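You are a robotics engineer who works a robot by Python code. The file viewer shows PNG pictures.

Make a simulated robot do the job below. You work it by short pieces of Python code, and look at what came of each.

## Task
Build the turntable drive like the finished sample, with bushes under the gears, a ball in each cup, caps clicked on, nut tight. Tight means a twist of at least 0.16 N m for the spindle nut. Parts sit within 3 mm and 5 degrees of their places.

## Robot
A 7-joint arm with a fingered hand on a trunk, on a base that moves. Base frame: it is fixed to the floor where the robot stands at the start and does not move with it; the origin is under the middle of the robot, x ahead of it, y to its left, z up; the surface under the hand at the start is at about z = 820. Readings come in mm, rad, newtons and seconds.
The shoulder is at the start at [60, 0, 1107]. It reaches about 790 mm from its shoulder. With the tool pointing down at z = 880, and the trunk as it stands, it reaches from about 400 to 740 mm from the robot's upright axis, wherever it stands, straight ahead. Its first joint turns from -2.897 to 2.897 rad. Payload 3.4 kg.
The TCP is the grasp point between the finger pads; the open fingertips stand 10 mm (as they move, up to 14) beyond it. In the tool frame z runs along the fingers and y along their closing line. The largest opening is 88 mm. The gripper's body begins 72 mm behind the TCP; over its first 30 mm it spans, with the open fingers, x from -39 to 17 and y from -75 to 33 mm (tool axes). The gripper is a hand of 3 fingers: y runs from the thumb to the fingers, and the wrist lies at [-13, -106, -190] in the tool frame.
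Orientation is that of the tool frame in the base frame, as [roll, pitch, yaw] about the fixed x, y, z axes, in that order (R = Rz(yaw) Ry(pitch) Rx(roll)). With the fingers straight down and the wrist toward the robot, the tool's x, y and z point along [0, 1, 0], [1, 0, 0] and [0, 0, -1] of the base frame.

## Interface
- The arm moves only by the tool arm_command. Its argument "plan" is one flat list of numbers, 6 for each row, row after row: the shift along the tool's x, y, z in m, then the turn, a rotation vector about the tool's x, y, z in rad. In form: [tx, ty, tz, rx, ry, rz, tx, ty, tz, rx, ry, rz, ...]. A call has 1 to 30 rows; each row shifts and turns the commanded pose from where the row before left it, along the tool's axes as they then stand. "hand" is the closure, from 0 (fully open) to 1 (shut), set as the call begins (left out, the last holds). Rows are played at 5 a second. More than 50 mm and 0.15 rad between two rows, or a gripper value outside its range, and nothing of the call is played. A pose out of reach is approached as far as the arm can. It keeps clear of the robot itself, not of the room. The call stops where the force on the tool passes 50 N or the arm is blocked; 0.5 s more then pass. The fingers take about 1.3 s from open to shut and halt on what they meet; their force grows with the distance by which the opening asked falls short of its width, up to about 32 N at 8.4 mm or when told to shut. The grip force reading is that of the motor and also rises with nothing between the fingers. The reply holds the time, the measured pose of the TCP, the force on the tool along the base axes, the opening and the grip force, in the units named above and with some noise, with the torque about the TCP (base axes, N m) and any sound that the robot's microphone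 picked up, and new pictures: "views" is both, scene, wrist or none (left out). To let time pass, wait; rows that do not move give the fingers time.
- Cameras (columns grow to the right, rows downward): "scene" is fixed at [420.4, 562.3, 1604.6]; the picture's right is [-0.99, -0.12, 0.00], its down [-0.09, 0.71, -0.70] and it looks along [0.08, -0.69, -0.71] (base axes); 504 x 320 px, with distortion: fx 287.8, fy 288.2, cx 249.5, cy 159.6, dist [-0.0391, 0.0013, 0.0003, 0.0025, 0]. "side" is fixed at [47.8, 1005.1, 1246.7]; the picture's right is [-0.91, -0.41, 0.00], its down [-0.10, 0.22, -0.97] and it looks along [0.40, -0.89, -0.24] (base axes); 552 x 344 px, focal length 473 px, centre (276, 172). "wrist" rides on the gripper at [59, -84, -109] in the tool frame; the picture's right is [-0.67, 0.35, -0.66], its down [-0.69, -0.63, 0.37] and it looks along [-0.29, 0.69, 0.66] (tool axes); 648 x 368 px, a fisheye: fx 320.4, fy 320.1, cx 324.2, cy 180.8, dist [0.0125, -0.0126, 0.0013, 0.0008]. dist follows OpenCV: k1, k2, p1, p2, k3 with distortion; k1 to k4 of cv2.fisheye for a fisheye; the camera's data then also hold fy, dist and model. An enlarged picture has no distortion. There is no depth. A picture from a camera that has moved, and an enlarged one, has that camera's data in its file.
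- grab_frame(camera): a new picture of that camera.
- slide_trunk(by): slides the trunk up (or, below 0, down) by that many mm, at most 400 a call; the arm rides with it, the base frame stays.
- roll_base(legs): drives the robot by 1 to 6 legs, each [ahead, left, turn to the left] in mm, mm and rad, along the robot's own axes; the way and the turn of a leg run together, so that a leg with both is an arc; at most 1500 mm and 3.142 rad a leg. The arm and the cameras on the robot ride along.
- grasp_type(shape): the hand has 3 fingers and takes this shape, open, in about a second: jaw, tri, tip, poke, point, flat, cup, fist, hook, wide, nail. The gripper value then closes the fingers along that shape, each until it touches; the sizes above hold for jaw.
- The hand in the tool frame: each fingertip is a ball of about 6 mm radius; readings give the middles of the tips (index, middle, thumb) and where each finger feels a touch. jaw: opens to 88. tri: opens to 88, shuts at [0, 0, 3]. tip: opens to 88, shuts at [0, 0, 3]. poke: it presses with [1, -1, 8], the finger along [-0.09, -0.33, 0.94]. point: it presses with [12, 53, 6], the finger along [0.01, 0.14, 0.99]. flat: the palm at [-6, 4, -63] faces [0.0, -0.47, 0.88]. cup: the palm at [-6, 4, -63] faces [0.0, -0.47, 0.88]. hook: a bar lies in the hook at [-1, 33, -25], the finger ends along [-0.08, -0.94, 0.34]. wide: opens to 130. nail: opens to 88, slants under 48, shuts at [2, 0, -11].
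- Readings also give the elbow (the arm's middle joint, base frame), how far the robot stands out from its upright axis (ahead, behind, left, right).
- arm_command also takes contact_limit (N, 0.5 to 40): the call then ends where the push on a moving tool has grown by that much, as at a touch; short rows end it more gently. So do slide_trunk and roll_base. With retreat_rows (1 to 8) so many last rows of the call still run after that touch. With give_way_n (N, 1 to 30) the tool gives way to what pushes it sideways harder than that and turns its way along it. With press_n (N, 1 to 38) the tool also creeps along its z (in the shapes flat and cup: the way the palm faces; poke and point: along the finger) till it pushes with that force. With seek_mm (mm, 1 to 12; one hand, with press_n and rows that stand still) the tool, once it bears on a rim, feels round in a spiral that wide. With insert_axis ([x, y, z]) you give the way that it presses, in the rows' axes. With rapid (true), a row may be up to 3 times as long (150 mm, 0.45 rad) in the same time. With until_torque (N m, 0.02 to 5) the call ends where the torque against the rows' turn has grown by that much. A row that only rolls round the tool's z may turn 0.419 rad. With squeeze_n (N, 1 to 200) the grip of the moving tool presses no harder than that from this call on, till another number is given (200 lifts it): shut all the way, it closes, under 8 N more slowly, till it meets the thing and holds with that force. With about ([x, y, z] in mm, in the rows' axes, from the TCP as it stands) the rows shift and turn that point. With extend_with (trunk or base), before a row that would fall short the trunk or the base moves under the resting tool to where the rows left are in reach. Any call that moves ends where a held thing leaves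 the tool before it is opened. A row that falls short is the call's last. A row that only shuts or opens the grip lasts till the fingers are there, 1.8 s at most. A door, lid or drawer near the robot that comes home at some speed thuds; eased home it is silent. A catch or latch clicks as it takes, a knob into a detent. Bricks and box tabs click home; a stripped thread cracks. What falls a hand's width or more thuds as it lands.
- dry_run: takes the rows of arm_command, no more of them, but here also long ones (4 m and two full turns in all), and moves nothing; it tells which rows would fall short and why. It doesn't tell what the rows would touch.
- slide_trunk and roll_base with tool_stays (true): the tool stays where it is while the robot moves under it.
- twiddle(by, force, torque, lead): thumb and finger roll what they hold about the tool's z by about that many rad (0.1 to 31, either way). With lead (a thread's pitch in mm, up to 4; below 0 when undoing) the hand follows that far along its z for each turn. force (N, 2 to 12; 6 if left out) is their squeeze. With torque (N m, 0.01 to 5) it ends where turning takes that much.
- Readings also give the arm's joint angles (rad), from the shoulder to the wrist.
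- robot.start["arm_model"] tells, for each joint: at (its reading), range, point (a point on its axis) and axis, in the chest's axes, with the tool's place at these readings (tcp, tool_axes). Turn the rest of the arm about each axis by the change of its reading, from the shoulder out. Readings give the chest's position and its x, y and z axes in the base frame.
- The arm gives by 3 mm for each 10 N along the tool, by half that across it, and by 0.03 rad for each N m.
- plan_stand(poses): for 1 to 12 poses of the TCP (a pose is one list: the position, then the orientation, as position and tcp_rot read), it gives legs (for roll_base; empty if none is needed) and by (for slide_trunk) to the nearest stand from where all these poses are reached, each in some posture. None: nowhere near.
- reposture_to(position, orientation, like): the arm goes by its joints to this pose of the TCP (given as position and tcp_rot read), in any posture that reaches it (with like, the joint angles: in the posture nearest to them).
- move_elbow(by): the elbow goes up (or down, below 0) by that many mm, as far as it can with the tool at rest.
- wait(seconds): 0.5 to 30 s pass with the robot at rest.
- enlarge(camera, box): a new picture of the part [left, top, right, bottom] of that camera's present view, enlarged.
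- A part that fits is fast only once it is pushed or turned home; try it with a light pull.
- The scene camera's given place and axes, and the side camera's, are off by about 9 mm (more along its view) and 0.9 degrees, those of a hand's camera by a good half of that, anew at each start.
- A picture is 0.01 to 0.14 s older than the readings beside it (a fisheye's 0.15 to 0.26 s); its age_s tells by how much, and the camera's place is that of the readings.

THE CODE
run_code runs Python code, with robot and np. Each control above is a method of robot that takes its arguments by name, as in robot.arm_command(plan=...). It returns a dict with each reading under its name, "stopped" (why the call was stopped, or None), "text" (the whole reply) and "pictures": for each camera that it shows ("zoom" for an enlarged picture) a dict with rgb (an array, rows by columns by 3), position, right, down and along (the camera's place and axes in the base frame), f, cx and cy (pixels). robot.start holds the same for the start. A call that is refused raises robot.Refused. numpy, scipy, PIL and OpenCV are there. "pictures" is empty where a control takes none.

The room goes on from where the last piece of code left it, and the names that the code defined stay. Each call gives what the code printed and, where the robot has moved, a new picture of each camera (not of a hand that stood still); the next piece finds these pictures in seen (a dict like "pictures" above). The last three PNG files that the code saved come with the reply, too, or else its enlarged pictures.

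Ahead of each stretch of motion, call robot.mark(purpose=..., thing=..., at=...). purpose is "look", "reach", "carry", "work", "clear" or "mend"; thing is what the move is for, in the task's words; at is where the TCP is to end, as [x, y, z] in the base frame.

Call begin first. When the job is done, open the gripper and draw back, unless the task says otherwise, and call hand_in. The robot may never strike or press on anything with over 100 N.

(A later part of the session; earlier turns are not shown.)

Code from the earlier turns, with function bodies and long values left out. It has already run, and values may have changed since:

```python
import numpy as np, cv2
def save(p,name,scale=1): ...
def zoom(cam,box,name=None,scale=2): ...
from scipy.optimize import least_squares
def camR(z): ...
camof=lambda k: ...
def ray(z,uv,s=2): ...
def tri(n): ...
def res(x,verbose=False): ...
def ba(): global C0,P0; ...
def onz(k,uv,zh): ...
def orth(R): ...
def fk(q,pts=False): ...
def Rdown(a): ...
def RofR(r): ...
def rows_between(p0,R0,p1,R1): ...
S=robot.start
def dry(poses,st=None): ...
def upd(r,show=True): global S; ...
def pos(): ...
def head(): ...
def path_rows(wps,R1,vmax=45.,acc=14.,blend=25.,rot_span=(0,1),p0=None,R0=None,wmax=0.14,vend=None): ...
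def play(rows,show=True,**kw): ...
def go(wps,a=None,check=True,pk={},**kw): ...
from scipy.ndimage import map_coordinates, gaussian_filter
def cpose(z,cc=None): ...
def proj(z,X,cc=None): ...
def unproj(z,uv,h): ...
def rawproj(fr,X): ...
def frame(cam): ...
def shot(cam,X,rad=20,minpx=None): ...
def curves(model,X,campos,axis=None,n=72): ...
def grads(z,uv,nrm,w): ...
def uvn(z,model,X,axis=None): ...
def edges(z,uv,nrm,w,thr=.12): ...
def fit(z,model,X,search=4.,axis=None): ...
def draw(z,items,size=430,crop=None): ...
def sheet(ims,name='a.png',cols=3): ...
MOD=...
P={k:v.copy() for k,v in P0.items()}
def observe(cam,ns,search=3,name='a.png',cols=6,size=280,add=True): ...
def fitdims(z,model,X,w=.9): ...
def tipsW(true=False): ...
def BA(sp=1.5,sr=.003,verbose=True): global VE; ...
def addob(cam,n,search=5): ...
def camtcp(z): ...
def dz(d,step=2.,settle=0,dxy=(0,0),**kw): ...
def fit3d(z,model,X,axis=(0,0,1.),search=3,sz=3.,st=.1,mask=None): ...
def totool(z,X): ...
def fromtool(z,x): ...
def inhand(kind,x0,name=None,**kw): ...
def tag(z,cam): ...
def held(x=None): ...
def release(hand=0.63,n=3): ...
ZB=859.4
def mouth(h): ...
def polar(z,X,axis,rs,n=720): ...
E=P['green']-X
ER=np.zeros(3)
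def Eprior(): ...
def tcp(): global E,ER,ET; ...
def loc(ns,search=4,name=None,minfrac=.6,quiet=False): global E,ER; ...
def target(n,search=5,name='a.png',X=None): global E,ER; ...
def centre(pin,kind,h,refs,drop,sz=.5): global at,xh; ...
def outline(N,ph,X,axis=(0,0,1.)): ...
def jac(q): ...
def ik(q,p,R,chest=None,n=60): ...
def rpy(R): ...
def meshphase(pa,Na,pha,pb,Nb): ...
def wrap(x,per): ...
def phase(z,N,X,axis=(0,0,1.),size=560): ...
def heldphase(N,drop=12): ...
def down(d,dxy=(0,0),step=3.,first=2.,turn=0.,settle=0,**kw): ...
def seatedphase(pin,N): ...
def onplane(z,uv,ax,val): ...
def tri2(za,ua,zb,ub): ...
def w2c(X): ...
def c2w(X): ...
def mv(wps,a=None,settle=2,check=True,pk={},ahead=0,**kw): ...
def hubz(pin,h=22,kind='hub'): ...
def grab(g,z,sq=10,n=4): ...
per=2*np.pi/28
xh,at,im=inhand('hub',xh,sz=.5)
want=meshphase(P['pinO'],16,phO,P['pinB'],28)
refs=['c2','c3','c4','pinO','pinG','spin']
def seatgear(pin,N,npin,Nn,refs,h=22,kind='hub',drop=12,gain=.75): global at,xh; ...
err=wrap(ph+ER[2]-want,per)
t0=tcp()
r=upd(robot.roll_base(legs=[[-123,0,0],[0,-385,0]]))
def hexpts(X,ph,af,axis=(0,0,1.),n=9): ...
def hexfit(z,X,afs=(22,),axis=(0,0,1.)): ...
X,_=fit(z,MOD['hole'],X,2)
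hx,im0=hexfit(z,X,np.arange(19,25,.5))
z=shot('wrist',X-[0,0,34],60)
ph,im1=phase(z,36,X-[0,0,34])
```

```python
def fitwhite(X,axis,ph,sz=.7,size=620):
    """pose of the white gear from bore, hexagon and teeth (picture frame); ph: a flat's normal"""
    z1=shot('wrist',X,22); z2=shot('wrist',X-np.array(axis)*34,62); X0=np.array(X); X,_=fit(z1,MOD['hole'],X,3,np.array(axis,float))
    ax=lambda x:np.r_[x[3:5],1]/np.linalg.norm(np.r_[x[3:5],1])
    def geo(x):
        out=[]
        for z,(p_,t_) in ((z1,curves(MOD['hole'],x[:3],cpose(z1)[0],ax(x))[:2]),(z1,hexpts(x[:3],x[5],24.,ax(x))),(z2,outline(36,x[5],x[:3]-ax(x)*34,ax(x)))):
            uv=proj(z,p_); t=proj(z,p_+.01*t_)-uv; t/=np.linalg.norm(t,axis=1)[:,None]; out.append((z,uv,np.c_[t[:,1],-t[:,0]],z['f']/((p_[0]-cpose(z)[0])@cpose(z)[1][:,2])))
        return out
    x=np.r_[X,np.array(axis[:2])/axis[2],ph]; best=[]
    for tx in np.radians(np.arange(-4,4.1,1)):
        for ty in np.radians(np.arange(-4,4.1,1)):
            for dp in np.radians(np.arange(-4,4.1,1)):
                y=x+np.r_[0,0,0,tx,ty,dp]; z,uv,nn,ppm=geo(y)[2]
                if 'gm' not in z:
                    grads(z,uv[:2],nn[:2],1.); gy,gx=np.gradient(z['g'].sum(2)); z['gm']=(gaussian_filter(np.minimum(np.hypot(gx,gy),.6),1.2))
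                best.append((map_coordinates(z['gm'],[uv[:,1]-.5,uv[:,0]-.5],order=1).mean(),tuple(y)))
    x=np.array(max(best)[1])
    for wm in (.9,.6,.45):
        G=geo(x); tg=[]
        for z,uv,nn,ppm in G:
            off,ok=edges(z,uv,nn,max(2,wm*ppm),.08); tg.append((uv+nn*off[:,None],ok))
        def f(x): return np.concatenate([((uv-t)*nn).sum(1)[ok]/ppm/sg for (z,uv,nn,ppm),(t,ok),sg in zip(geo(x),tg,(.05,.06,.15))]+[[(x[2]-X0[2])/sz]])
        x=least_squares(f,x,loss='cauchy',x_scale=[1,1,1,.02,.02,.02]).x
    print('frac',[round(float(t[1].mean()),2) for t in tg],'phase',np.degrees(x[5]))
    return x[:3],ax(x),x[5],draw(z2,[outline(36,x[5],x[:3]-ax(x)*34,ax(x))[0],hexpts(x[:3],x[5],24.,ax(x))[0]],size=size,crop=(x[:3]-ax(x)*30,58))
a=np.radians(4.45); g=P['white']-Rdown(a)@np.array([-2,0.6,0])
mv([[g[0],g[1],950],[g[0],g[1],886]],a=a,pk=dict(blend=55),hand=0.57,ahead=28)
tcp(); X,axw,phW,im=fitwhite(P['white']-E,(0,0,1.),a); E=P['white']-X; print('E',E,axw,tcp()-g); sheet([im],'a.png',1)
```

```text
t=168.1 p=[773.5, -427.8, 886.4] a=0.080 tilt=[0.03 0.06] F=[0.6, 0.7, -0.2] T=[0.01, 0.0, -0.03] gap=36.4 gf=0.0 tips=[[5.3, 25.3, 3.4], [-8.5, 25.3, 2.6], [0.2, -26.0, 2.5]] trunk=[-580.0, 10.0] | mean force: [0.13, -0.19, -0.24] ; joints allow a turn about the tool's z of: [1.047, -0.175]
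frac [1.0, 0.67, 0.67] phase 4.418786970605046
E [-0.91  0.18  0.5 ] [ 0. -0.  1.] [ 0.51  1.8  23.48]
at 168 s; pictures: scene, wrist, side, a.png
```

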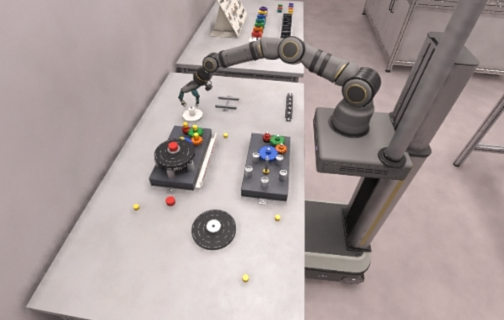

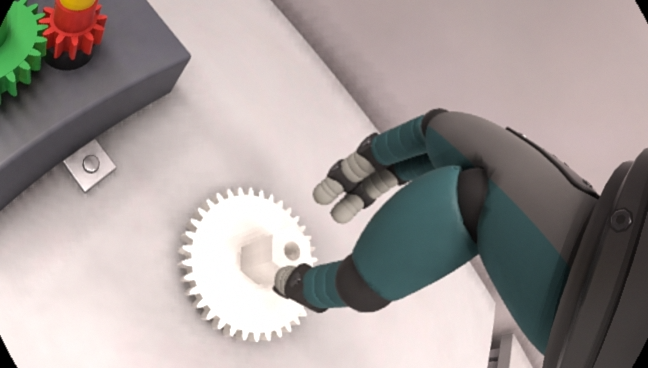

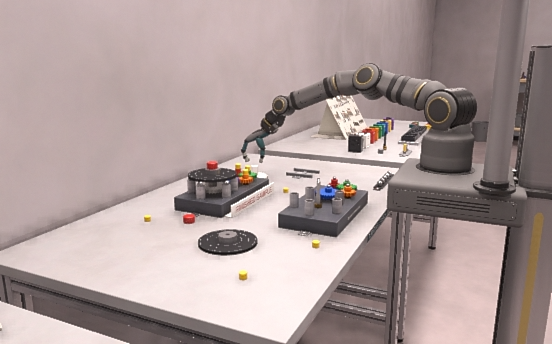

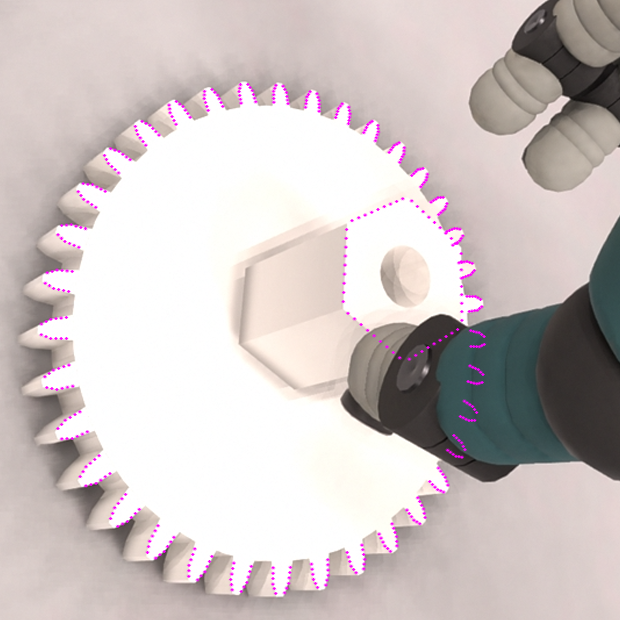

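```python
def heldwhite(ph0):
    global xh,at
    fr=frame('wrist'); X,ax,ph,im=fitwhite(fromtool(fr,xh),fr['tR']@at,ph0); xh=totool(fr,X); at=fr['tR'].T@ax
    print('in hand',xh,'tilt',np.degrees(at[:2])); return ph,im
grab(g,858.5,sq=14)
assert S['grip_force']>5 and S['finger_gap']>10
xh=np.array([-2,.8,-5.]); at=np.array([0,0,-1.]); ph,im0=heldwhite(phW); per=2*np.pi/36
phB,_=phase(shot('scene',P['pinB']-[0,0,20],50),28,P['pinB']-[0,0,20]); phB=np.radians(11.84) if abs(wrap(phB-np.radians(11.84),2*np.pi/28))<.02 else phB
want=meshphase(P['pinB'],28,phB,P['spin'],36); a0=head()
a=a0+wrap(want-ph,per); a+=np.round((-0.15-a)/per)*per; print(a)
robot.mark(purpose='carry',thing='white gear',at=[424,-104,908])
g=P['spin']-Rdown(a)@np.array([xh[0],xh[1],0]); t0=tcp()
mv([[t0[0],t0[1],965],[560,-230,1010],[g[0],g[1],1008],[g[0],g[1],986]],a=a,pk=dict(blend=[55,60,20],rot_span=(.2,.85),acc=10,vmax=38),ahead=80)
loc(['c1','c2','c3','c4','c5','pinO','pinG','pinM','pinB','spin'],name='a.png')
ph,im1=heldwhite(ph+a-a0); sheet([im0,im1],'b.png',2); err=wrap(ph+ER[2]-want,per)
print('mouth - pin',mouth(44)-P['spin'],'phase error',np.degrees(err),S['joint angles'])
```

```text
t=169.3 p=[773.7, -429.4, 858.2] a=0.078 tilt=[0.03 0.06] F=[-0.1, 0.0, 0.5] T=[0.02, 0.03, 0.01] gap=36.4 gf=0.1 tips=[[5.3, 25.3, 3.4], [-8.5, 25.3, 2.6], [0.2, -26.0, 2.5]] trunk=[-580.0, 10.0] | joints allow a turn about the tool's z of: [1.047, -0.175]
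t=171.2 p=[772.3, -430.0, 857.1] a=0.078 tilt=[0.03 0.06] F=[0.6, 0.0, 0.8] T=[0.01, -0.03, 0.0] gap=19.4 gf=9.7 tips=[[6.2, 16.3, 3.1], [-9.6, 15.9, 3.0], [0.8, -16.1, 3.5]] trunk=[-580.0, 10.0] | mean force: [0.12, -0.15, 0.02] ; touch: [[4.9, 13.6, 2.8], [-8.6, 12.9, 3.5], [-0.5, -11.8, 2.2]] ; joints allow a turn about the tool's z of: [1.047, -0.175]
frac [0.94, 0.63, 0.22] phase 6.629511245135578
in hand [-2.25  0.13 -6.96] tilt [-0.83  0.06]
phase 11.89 deg of 12.86, score 2.123 next 1.517
-0.14482879577094443
t=176.0 p=[424.9, -99.6, 986.5] a=-0.148 tilt=[-0.   -0.23] F=[-0.7, -0.2, -0.1] T=[0.02, 0.0, -0.03] gap=17.4 gf=14.1 tips=[[4.6, 14.6, 2.6], [-9.6, 15.9, 3.0], [0.5, -13.6, 2.3]] trunk=[-580.0, 10.0] | mean force: [-0.03, 0.06, -0.97] ; touch: [[2.0, 12.3, 3.0], [-9.2, 12.8, 2.9], [-1.0, -9.8, 2.3]] ; joints allow a turn about the tool's z of: [2.967, -0.349]
E [-1.49 -0.26  0.05] rot [ 0.    0.01 -0.  ] sd [0.13 0.12 0.23] {'c2': [0.2, 0.3], 'c4': [0.3, -0.3], 'c5': [-0.3, 0.0], 'pinM': [-0.2, 0.1]} reading-true [0.16 0.47 0.65]
frac [0.93, 0.43, 0.61] phase -6.986934859473498
in hand [-4.59  1.44 -6.62] tilt [-0.86  1.39]
mouth - pin [-0.07 -0.3  11.11] phase error -0.839939407111714 [-0.363, -0.031, 0.475, 2.37, -0.953, 0.646, 1.726]
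at 176 s; pictures: scene, wrist, side, a.png, b.png
```

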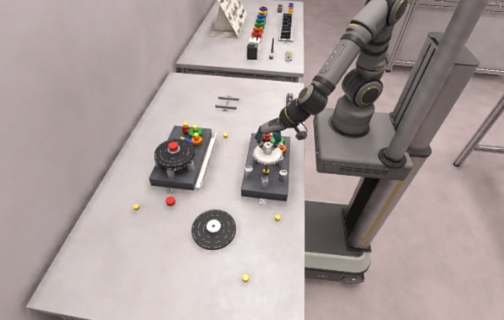

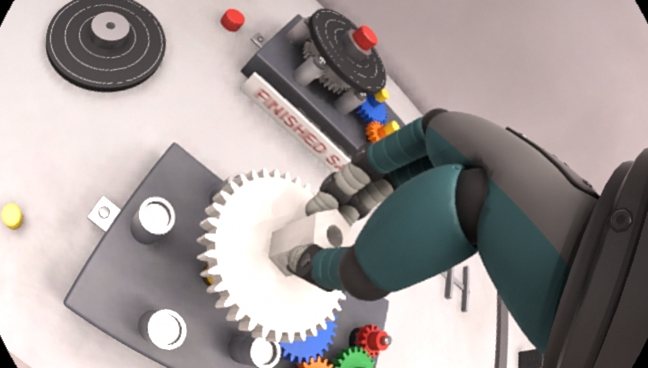

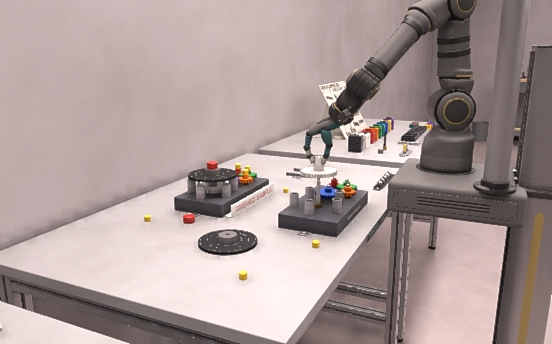

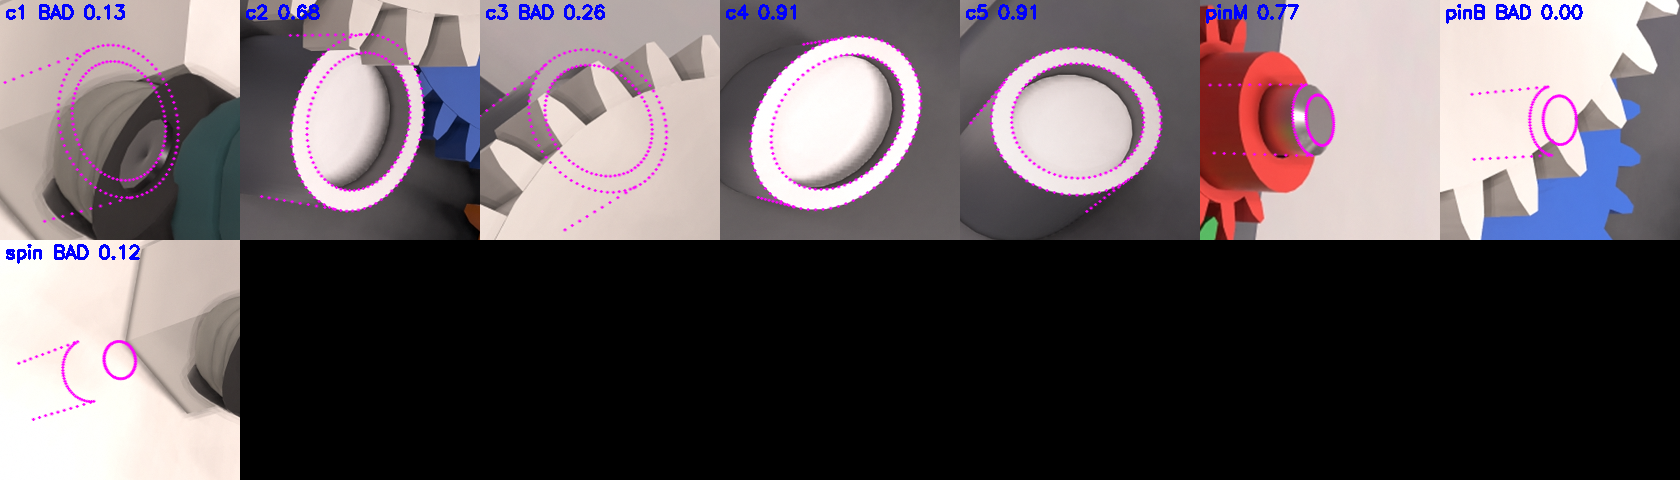

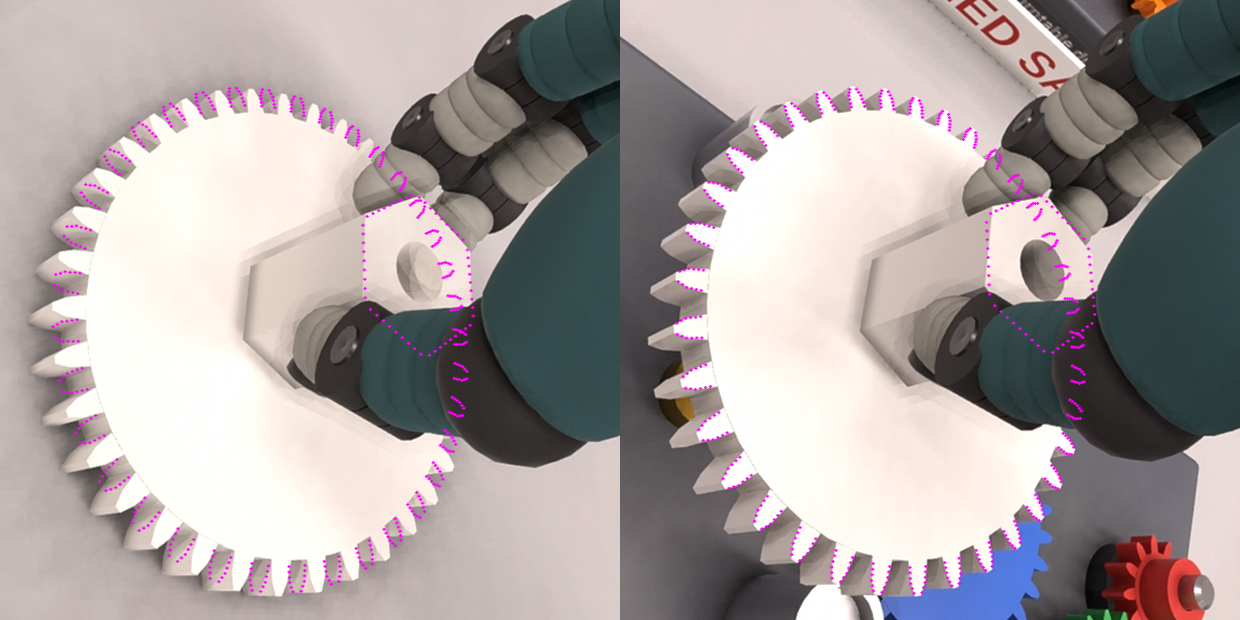

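```python
d=P['spin']-mouth(15); print(d); a0=head()
down(held()[2]-(ZB+23+44),d[:2],first=3,step=4,turn=-err,contact_limit=6,settle=2)
refs=['c2','c4','c5','c3','spin','pinM','pinO']; loc(refs,name='b.png'); ph,im1=heldwhite(ph+head()-a0)
pB2,im2=phase(shot('scene',P['pinB']-[0,0,20],50),28,P['pinB']-[0,0,20],size=620); sheet([im1,im2],'a.png',2)
err=wrap(ph+ER[2]-want,per); print(held()-P['spin'],mouth(44)-P['spin'],'phase error',np.degrees(err))
```

```text
[ -0.62   0.71 -40.1 ]
t=180.0 p=[424.0, -100.1, 921.8] a=-0.137 tilt=[-0.02 -0.4 ] F=[-2.5, 0.8, 1.1] T=[-0.01, -0.05, 0.01] gap=18.2 gf=14.4 tips=[[5.1, 12.0, 2.6], [-9.7, 15.1, 3.2], [-0.2, -15.2, 2.3]] trunk=[-580.0, 10.0] | mean force: [-3.46, 1.14, -0.01] ; touch: [[2.0, 10.4, 2.6], [-9.5, 10.4, 3.5], [0.7, -12.0, 1.8]] ; joints allow a turn about the tool's z of: [2.967, -0.524]
E [-0.51 -0.85  1.43] rot [-0.07  0.    0.02] sd [0.07 0.08 0.13] {'c2': [0.1, -0.2], 'c4': [0.5, 0.1], 'c5': [-0.4, 0.1], 'c3': [0.3, -0.1], 'spin': [-0.9, -0.2], 'pinM': [0.3, 0.1]} reading-true [-1.18 -0.69 -0.13]
frac [0.74, 0.39, 0.61] phase -8.896330780781808
in hand [-4.55 -0.18 -7.06] tilt [-0.55  0.07]
phase 2.76 deg of 12.86, score 0.472 next 0.432
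[-0.15  0.03 -8.38] [ -0.17   0.19 -52.38] phase error -2.7285417892416297
at 180 s; pictures: scene, wrist, side, b.png, a.png
```

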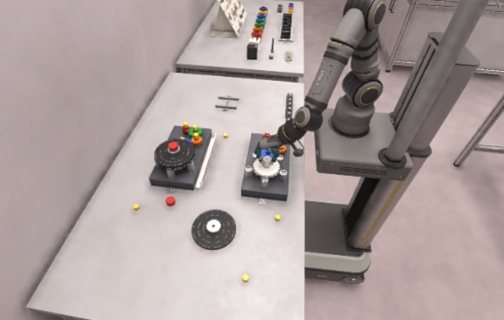

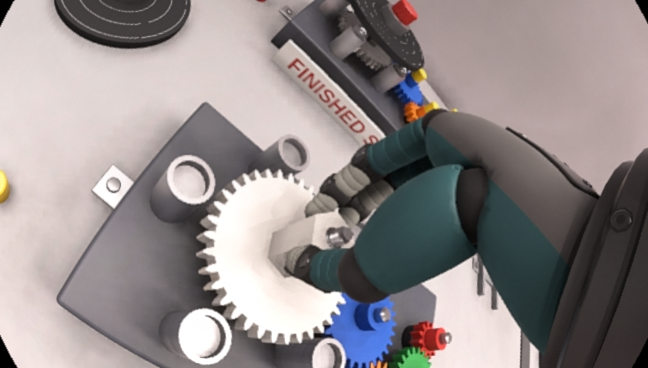

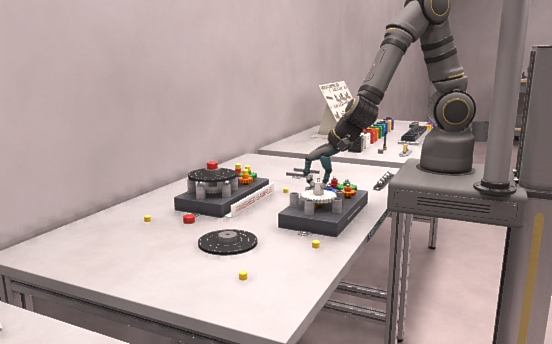

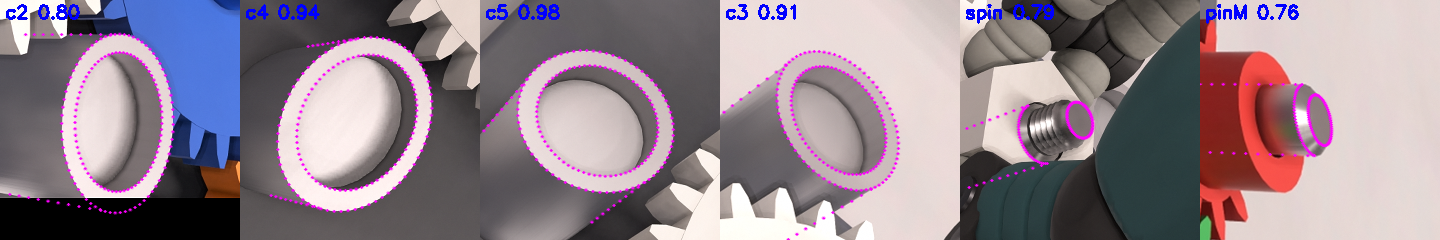

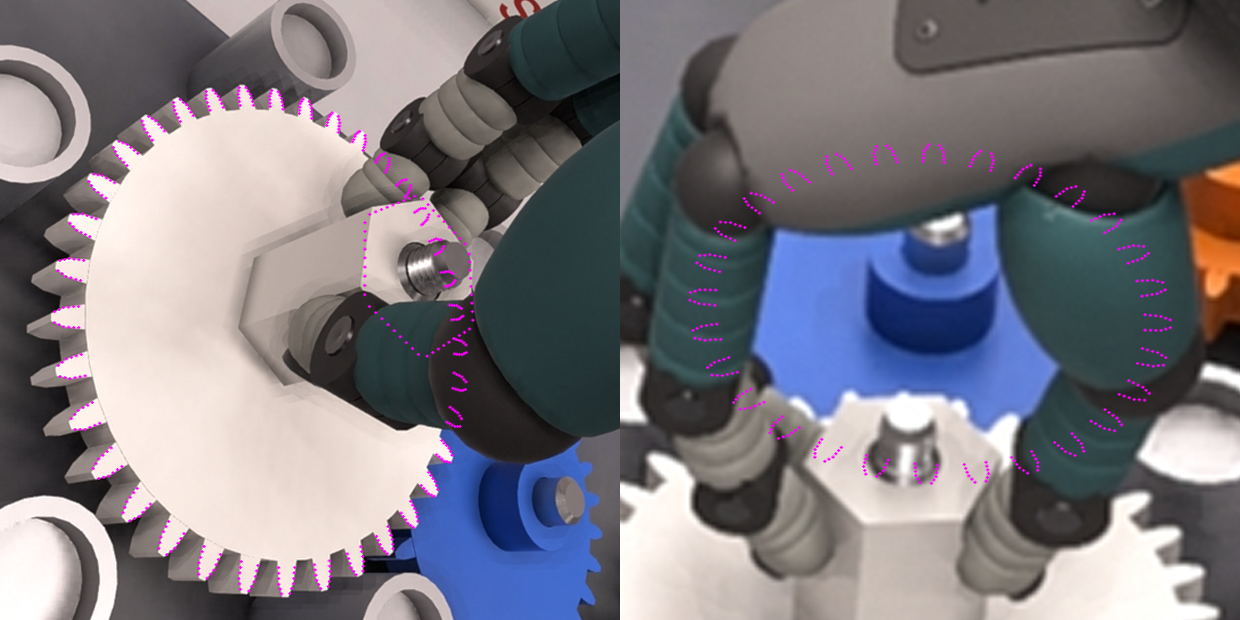

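```python
pB2,im2=seatedphase('pinB',28); a0=head()
down(3,(-.9,.3),first=1.5,step=1.5,turn=-err*.9,settle=2)
loc(refs); ph,im1=heldwhite(ph+head()-a0); pB2,im2=seatedphase('pinB',28); sheet([cv2.resize(im1,(560,560)),im2],'a.png',2)
err=wrap(ph+ER[2]-want,per); print(mouth(44),'phase error',np.degrees(err))
```

```text
phase 11.85 deg of 12.86, score 0.435 next 0.234
t=180.9 p=[425.2, -99.9, 919.5] a=-0.094 tilt=[ 0.06 -0.35] F=[-0.9, 0.1, 0.2] T=[-0.01, -0.01, -0.01] gap=18.2 gf=13.9 tips=[[5.1, 12.0, 2.6], [-9.7, 15.1, 3.2], [-0.2, -15.2, 2.3]] trunk=[-580.0, 10.0] | mean force: [-0.37, 0.7, -0.03] ; touch: [[1.9, 9.7, 2.9], [-9.4, 11.6, 3.3], [-0.5, -11.2, 1.6]] ; joints allow a turn about the tool's z of: [3.142, -0.524]
E [-0.43 -1.03  0.8 ] rot [ 0.02  0.01 -0.08] sd [0.07 0.08 0.12] {'c2': [0.2, 0.2], 'c4': [0.3, 0.0], 'c5': [-0.1, -0.2], 'c3': [0.4, 0.1], 'spin': [-0.4, -0.5], 'pinM': [-0.4, 0.5]} reading-true [ 0.51 -0.61  0.6 ]
frac [0.76, 0.37, 0.65] phase -6.605430262904978
in hand [-4.51 -0.01 -7.12] tilt [-0.43  0.57]
phase 12.00 deg of 12.86, score 0.434 next 0.251
[ 423.92 -103.69  882.05] phase error -0.5316796752213566
at 181 s; pictures: scene, wrist, side, a.png
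```

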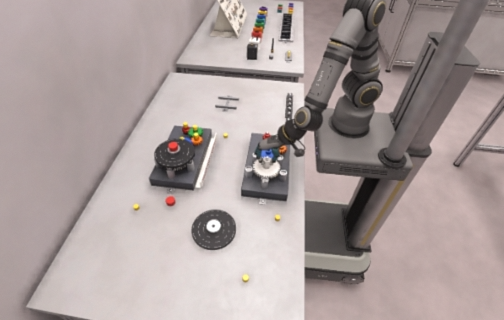

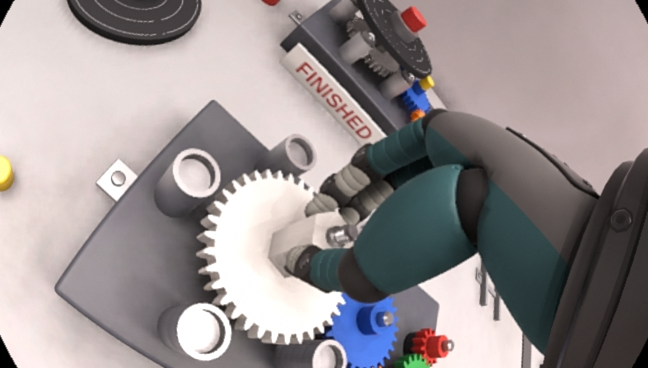

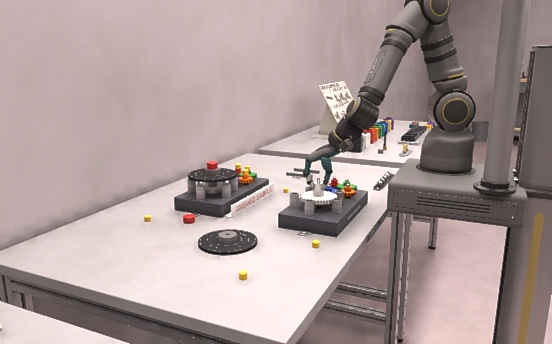

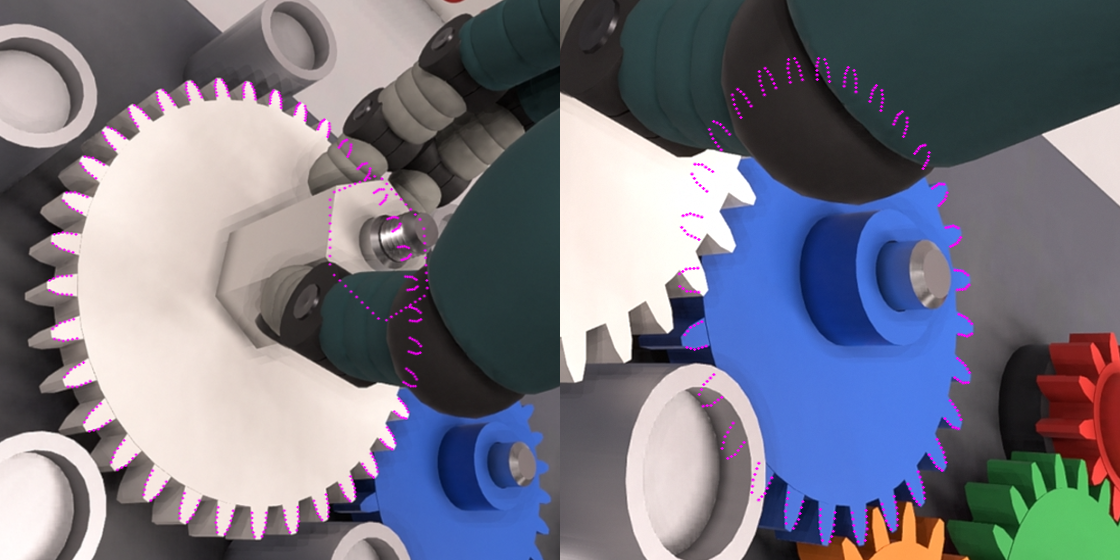

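```python
a0=head()
down(mouth(44)[2]-(ZB+9.3),(0,0),first=.8,step=1.6,turn=-err*.8,contact_limit=4.5)
loc(refs); ph,im1=heldwhite(ph+head()-a0); sheet([im1],'a.png',1); print(mouth(44),'seat',ZB+10)
```

```text
t=183.6 p=[424.4, -98.9, 906.9] a=-0.086 tilt=[-0.09  0.01] F=[-0.7, 1.2, -0.3] T=[-0.01, 0.0, -0.01] gap=18.4 gf=14.3 tips=[[4.5, 12.0, 3.1], [-9.7, 15.1, 3.2], [-0.2, -15.2, 2.3]] trunk=[-580.0, 10.0] | touch: [[3.3, 8.6, 2.3], [-9.7, 11.7, 3.8], [-0.8, -11.0, 1.5]] ; joints allow a turn about the tool's z of: [3.142, -0.524] ; stopped in row 9: the force on the tool changed by as much as was asked; the commanded pose now lies on the row's line, as far along as the tool got
STOPPED stopped in row 9: the force on the tool changed by as much as was asked; the commanded pose now lies on the row's line, as far along as the tool got
E [-0.76 -1.04 -0.29] rot [ 0.03  0.   -0.02] sd [0.07 0.08 0.12] {'c2': [0.0, -0.1], 'c4': [0.3, 0.1], 'c5': [-0.3, -0.1], 'c3': [0.2, -0.1], 'pinM': [-0.3, 0.3]} reading-true [-0.17 -0.07  0.15]
frac [0.72, 0.35, 0.61] phase -5.101954291638973
in hand [-4.93  0.16 -7.24] tilt [-0.29  0.17]
[ 424.24 -103.55  870.  ] seat 869.4
at 184 s; pictures: scene, wrist, side, a.png
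```

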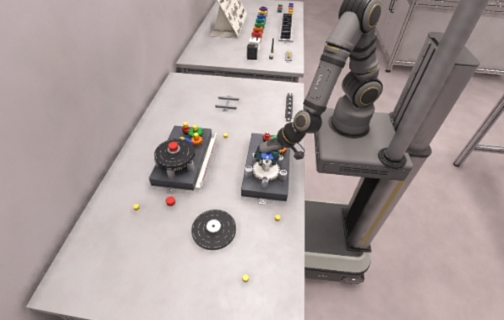

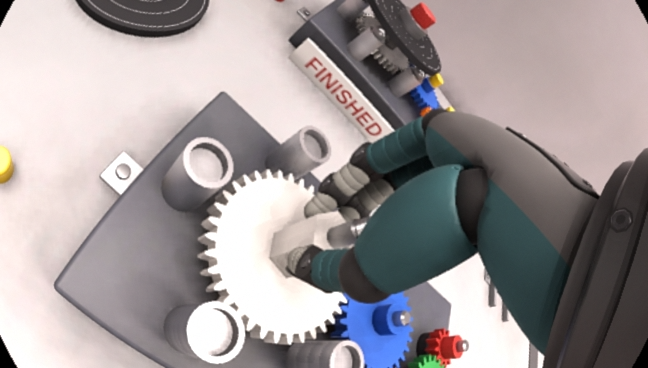

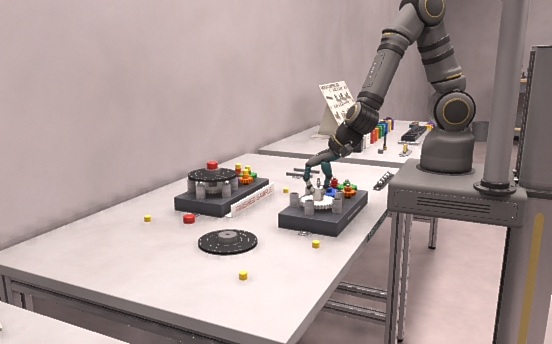

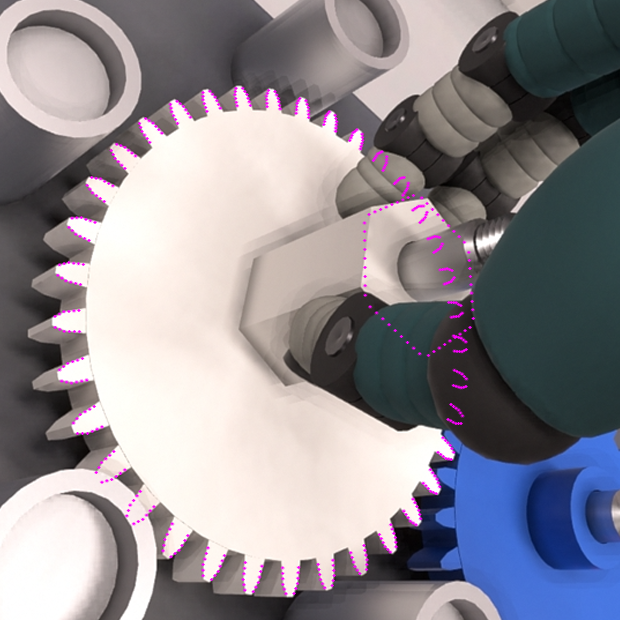

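```python
robot.mark(purpose='clear',thing='white gear',at=[424,-104,975])
release(0.58)
loc(refs); xh=totool(frame('wrist'),w2c(P['spin']-[0,0,24])); at=frame('wrist')['tR'].T@np.array([0,0,1.]); phW,im=heldwhite(ph); phW+=ER[2]; print('white bottom',mouth(44),'flat normal',np.degrees(phW)); sheet([im],'a.png',1)
robot.mark(purpose='reach',thing='ball',at=[347,-490,837])
t0=tcp()
mv([[t0[0],t0[1],985],[530,-250,975],[478,-490,935]],a=-0.1,settle=0,pk=dict(blend=[30,90],rot_span=(.2,1)),hand=0.58)
r=upd(robot.roll_base(legs=[[-128,0,0]])); print(r['robot x, y, heading'],r['chest position'],r['joint angles'])
tcp(); z=shot('wrist',P['ball2']-E,60); save(z,'b.png',1.4)
```

```text
t=185.4 p=[425.3, -98.9, 907.7] a=-0.086 tilt=[-0.08  0.12] F=[-0.1, 0.2, -0.3] T=[-0.02, -0.01, 0.0] gap=35.8 gf=0.1 tips=[[4.6, 25.3, 4.2], [-9.8, 23.9, 2.6], [0.2, -24.5, 2.2]] trunk=[-580.0, 10.0] | mean force: [-0.09, 0.56, 0.35] ; joints allow a turn about the tool's z of: [3.142, -0.524]
E [ 0.61 -0.17  0.34] rot [0.04 0.01 0.04] sd [0.07 0.08 0.12] {'c2': [0.1, -0.0], 'c4': [0.5, 0.2], 'c5': [-0.6, -0.1], 'c3': [0.2, -0.0], 'pinM': [-0.3, -0.0]} reading-true [0.2  0.76 1.21]
frac [0.68, 0.39, 0.59] phase -5.352436201651385
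in hand [-4.17 -0.65 -7.55] tilt [0.07 0.07]
white bottom [ 424.05 -103.8   870.04] flat normal -5.316649620548571
t=189.7 p=[478.9, -490.1, 937.4] a=-0.098 tilt=[-0.04 -0.05] F=[-0.4, 0.4, -0.1] T=[0.01, -0.03, 0.0] gap=35.8 gf=0.0 tips=[[4.6, 25.3, 4.2], [-9.8, 23.9, 2.6], [0.2, -24.5, 2.2]] trunk=[-580.0, 10.0] | joints allow a turn about the tool's z of: [0.349, -3.316]
t=191.3 p=[350.5, -489.2, 937.1] a=-0.098 tilt=[ 0.09 -0.07] F=[-0.2, 0.2, -0.1] T=[-0.01, 0.02, -0.02] gap=35.8 gf=0.0 tips=[[4.6, 25.3, 4.2], [-9.8, 23.9, 2.6], [0.2, -24.5, 2.2]] trunk=[-580.0, 10.0] | 
[-52.9, -301.8, -0.004] [-52.1, -301.5, 1106.9] [1.546, 0.335, 0.913, 2.283, 0.742, 0.152, -1.344]
at 191 s; pictures: scene, wrist, side, a.png, b.png
```

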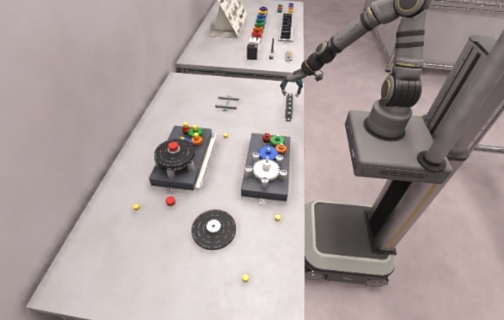

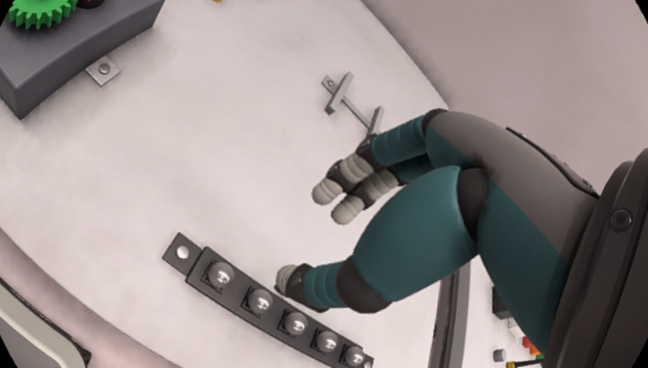

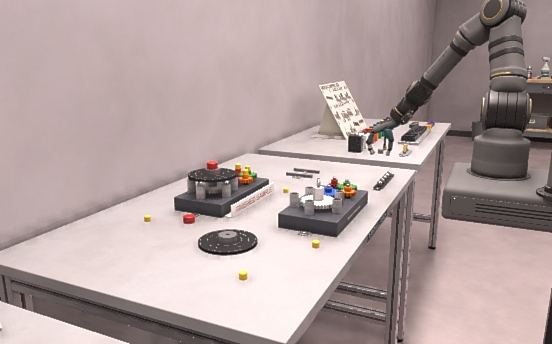

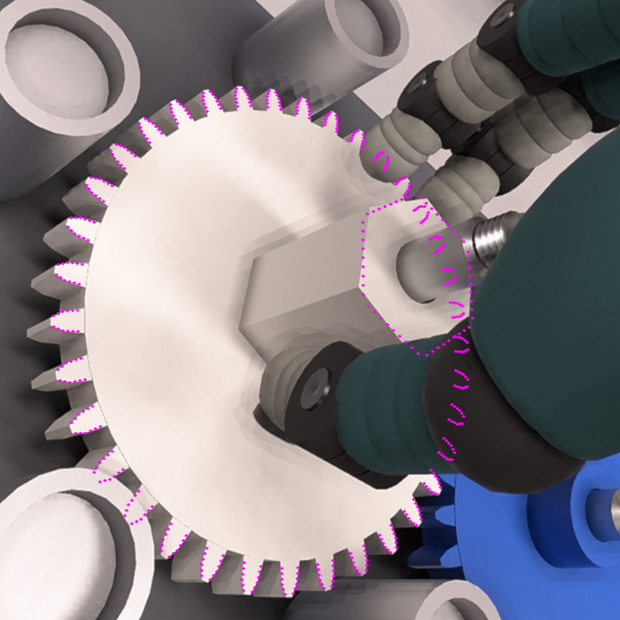

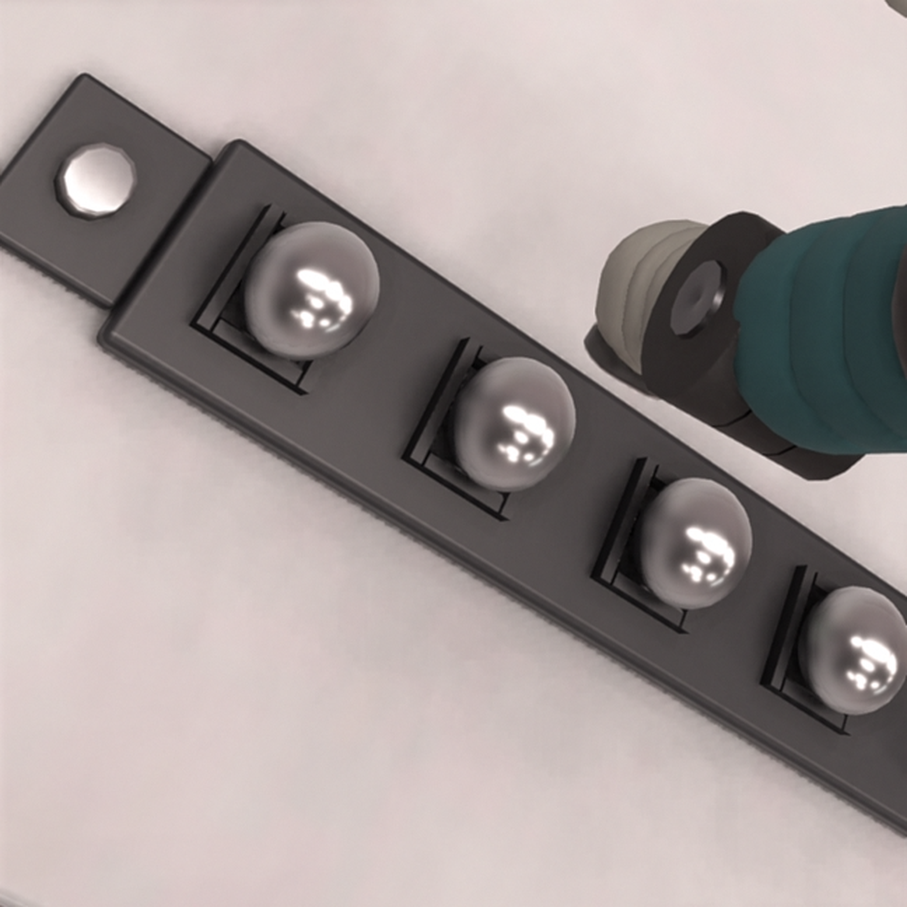

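```python
balls=['ball1','ball2','ball3','ball4','ball5']
loc(balls+['capA'],name=None)
a=-0.1; g=P['ball1']-Rdown(a)@np.array([-2,0.5,0])
mv([[g[0],g[1],900],[g[0],g[1],862]],a=a,pk=dict(blend=25),hand=0.65,ahead=26)
loc(balls,name='a.png'); print(tcp()-g)
for n in balls[:2]:
    z=shot('wrist',w2c(P[n]),18); print(fitdims(z,MOD['ball'],w2c(P[n]),.6))
z=shot('side',P['ball1']+[0,0,10],40); sheet([draw(z,[(MOD['ball'],P['ball1'])],size=600,crop=(P['ball1']+[0,0,10],35))],'b.png',1)
```

```text
E [ 1.59  0.95 -1.34] rot [ 0.01 -0.01 -0.01] sd [0.21 0.24 0.41] {'ball1': [0.8, 0.5], 'ball2': [-0.4, -0.7], 'ball3': [-0.9, -0.2], 'ball4': [0.3, -0.2], 'ball5': [-0.0, 0.5]} reading-true [-1.72 -0.78  1.12]
t=192.7 p=[344.9, -488.3, 863.9] a=-0.098 tilt=[-0.04 -0.05] F=[-0.4, -0.7, 1.4] T=[0.03, 0.01, -0.01] gap=31.0 gf=0.1 tips=[[5.4, 22.5, 3.8], [-8.1, 21.4, 3.0], [0.5, -22.1, 2.1]] trunk=[-580.0, 10.0] | mean force: [-0.23, -0.11, -0.31] ; joints allow a turn about the tool's z of: [6.283, -3.316]
E [0.79 0.5  1.05] rot [ 0.01 -0.   -0.03] sd [0.19 0.23 0.29] {'ball1': [0.1, -0.3], 'ball4': [0.0, -0.3], 'ball5': [-0.1, 0.6]} reading-true [-0.46 -0.87 -0.31]
[-1.65  0.58 30.01]
[('b', np.float64(9.0))]
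[('b', np.float64(9.02))]
at 193 s; pictures: scene, wrist, side, a.png, b.png
```

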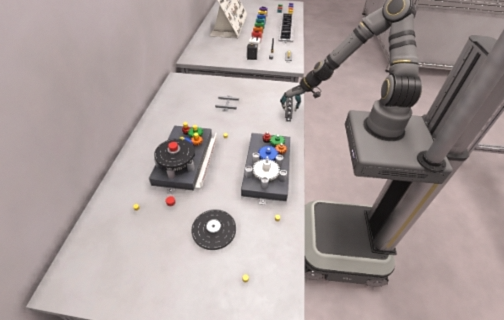

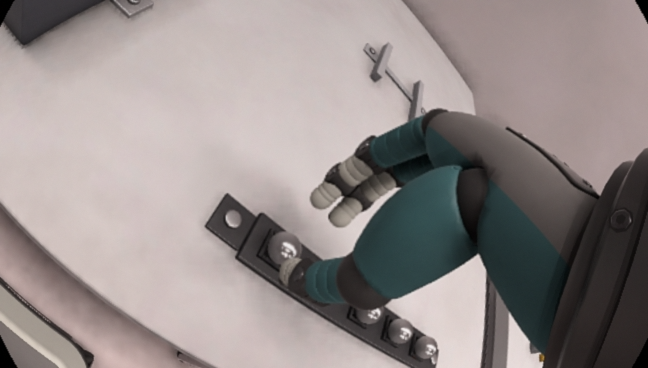

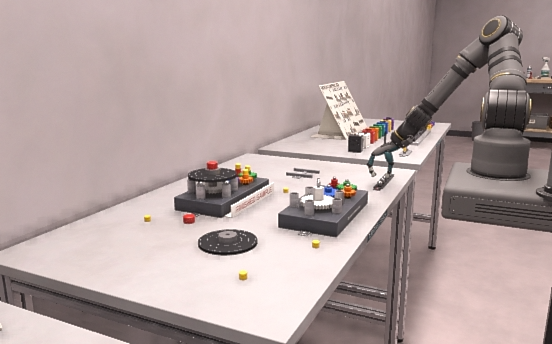

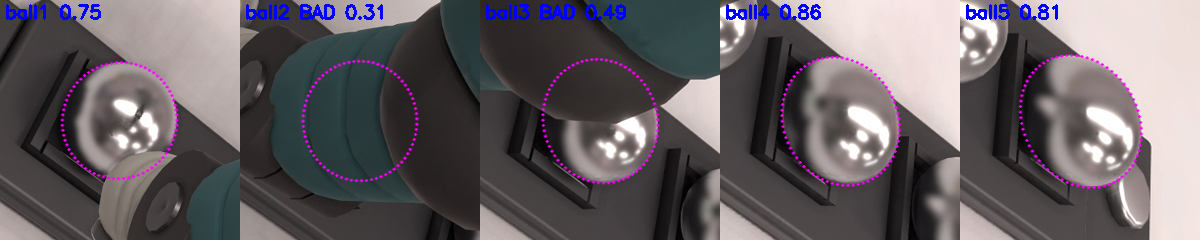

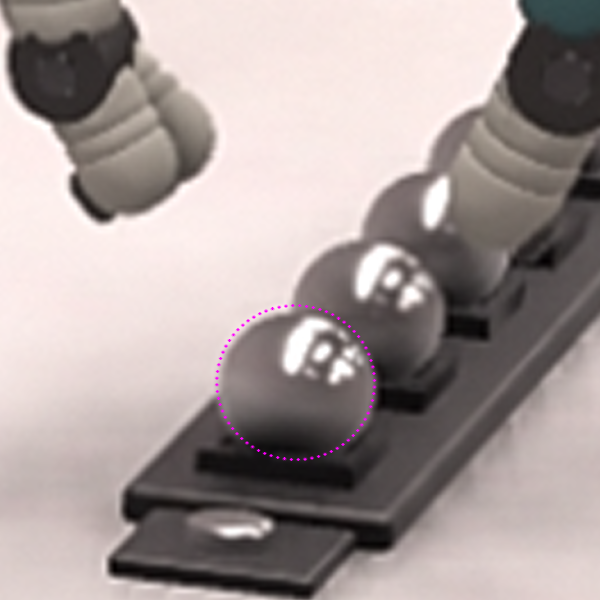

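```python
def heldball(x0,size=420):
    fr=frame('wrist'); X0=fromtool(fr,np.array(x0,float)); z=shot('wrist',X0,20)
    X,inf=fit(z,MOD['ball'],X0,3.5); x=totool(z,X)
    tp=np.array(S['fingertips']); s=least_squares(lambda c:np.linalg.norm(tp-[c[0],c[1],x0[2]],axis=1)-c[2],[-2,0,13])
    print('ball in hand',x,'frac %.2f rms %.3f'%(inf['frac'],inf['rms']),'by tips',s.x)
    return x,draw(z,[(MOD['ball'],X)],size=size,crop=(X,19))
grab(g,837.0,sq=7,n=5)
xh,im0=heldball([-2,.5,2.8]); at=np.array([0,0,-1.])
assert S['grip_force']>3 and S['finger_gap']>6
def tocup(c,a,via):
    global xh
    robot.mark(purpose='carry',thing='ball',at=[float(P[c][0]),float(P[c][1]),906])
    g=P[c]-Rdown(a)@np.array([xh[0],xh[1],0]); t0=tcp()
    mv([[t0[0],t0[1],915]]+via+[[g[0],g[1],via[-1][2]-4],[g[0],g[1],921]],a=a,pk=dict(blend=[45]+[60]*len(via)+[30],rot_span=(.1,.85)),ahead=16)
    loc([n for n in ['c1','c2','c3','c4','c5','spin','pinB','pinO','pinG','pinM','capC','platter'] if n not in FULL],name='a.png')
    xh,im=heldball(xh); print('ball - cup',held()-P[c],S['joint angles']); return im
FULL=[]
im=tocup('c5',0.3,[[400,-300,965]]); sheet([im0,im],'b.png',2)
```

```text
t=193.9 p=[347.2, -488.4, 836.9] a=-0.098 tilt=[-0.03  0.06] F=[0.1, -0.4, 0.5] T=[0.01, -0.02, 0.01] gap=31.0 gf=0.0 tips=[[5.4, 22.5, 3.8], [-8.1, 21.4, 3.0], [0.5, -22.1, 2.1]] trunk=[-580.0, 10.0] | joints allow a turn about the tool's z of: [6.283, -3.316]
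t=195.8 p=[346.5, -489.0, 836.6] a=-0.098 tilt=[ 0.09 -0.07] F=[1.9, 0.7, 2.2] T=[-0.01, -0.05, 0.03] gap=11.0 gf=7.2 tips=[[4.8, 9.8, 4.0], [-9.0, 10.8, 2.5], [-0.3, -12.4, 2.2]] trunk=[-580.0, 10.0] | mean force: [1.14, -0.17, 0.73] ; touch: [[2.8, 7.3, 4.2], [-8.6, 8.7, 6.0], [-1.2, -8.8, 2.1]] ; joints allow a turn about the tool's z of: [6.283, -3.316]
ball in hand [-3.34  1.31  2.81] frac 0.64 rms 0.046 by tips [-2.81 -0.11 12.55]
t=200.3 p=[423.4, -40.5, 921.3] a=0.300 tilt=[0.07 0.26] F=[0.0, 0.5, 0.0] T=[0.0, 0.0, 0.0] gap=11.9 gf=5.3 tips=[[5.4, 9.6, 3.4], [-8.8, 10.8, 3.8], [0.7, -13.4, 1.8]] trunk=[-580.0, 10.0] | mean force: [-0.23, 0.25, -0.29] ; touch: [[3.2, 7.0, 2.8], [-7.1, 7.5, 3.2], [0.2, -9.0, 2.1]] ; joints allow a turn about the tool's z of: [2.269, -2.443]
E [ 0.22 -0.46  0.09] rot [-0.01 -0.03 -0.03] sd [0.09 0.1  0.09] {'c1': [0.2, 0.4], 'c5': [-0.3, -0.2], 'spin': [-0.2, -0.2], 'capC': [0.2, 0.1], 'platter': [0.0, -0.2]} reading-true [-0.13 -0.28  0.8 ]
ball in hand [-3.5   1.23  2.81] frac 0.62 rms 0.065 by tips [-2.65 -0.75 13.12]
ball - cup [ 0.1  -1.3  22.24] [-0.908, 0.513, -0.358, 1.93, -0.278, 0.113, 0.616]
at 200 s; pictures: scene, wrist, side, a.png, b.png
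```

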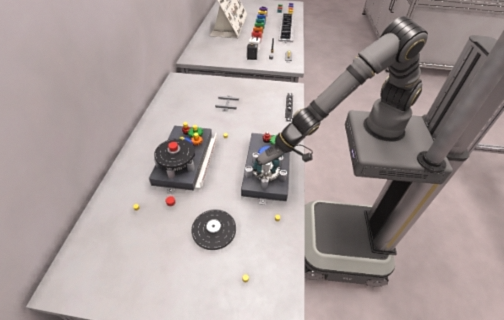

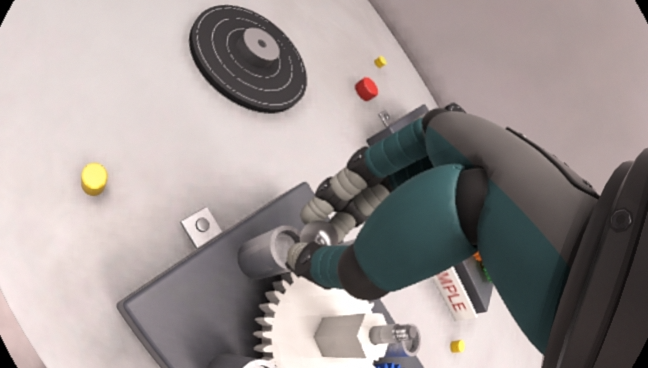

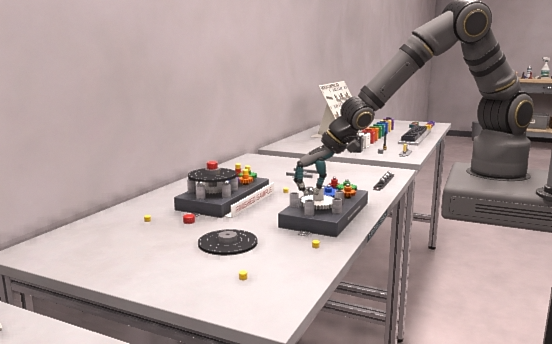

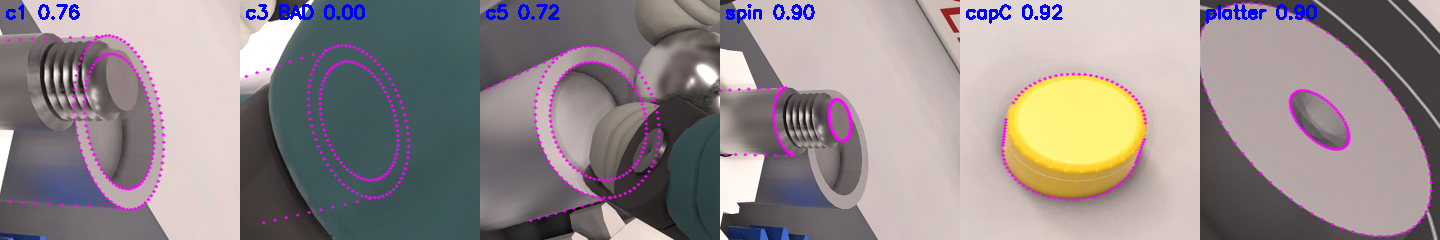

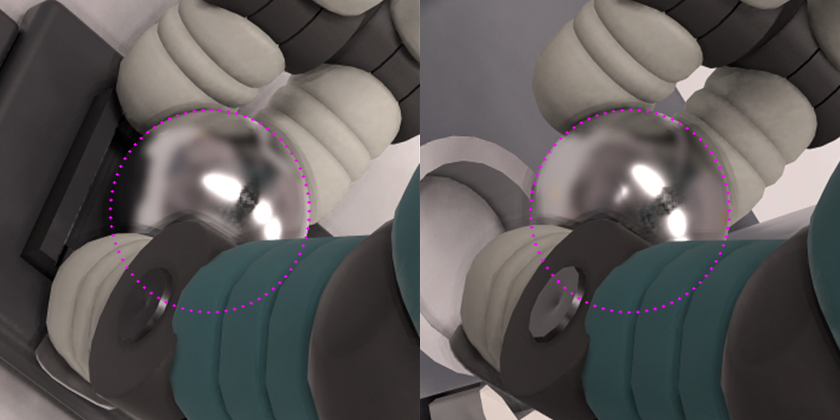

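```python
ims=[]
for cam in('side','scene'):
    z=shot(cam,held()-[0,0,10],30); ims.append(draw(z,[(MOD['ball'],held()),(MOD['cup'],P['c5'])],size=520,crop=(held()-[0,0,10],26)))
sheet(ims,'a.png',2)
```

```text
at 200 s; pictures: a.png
```

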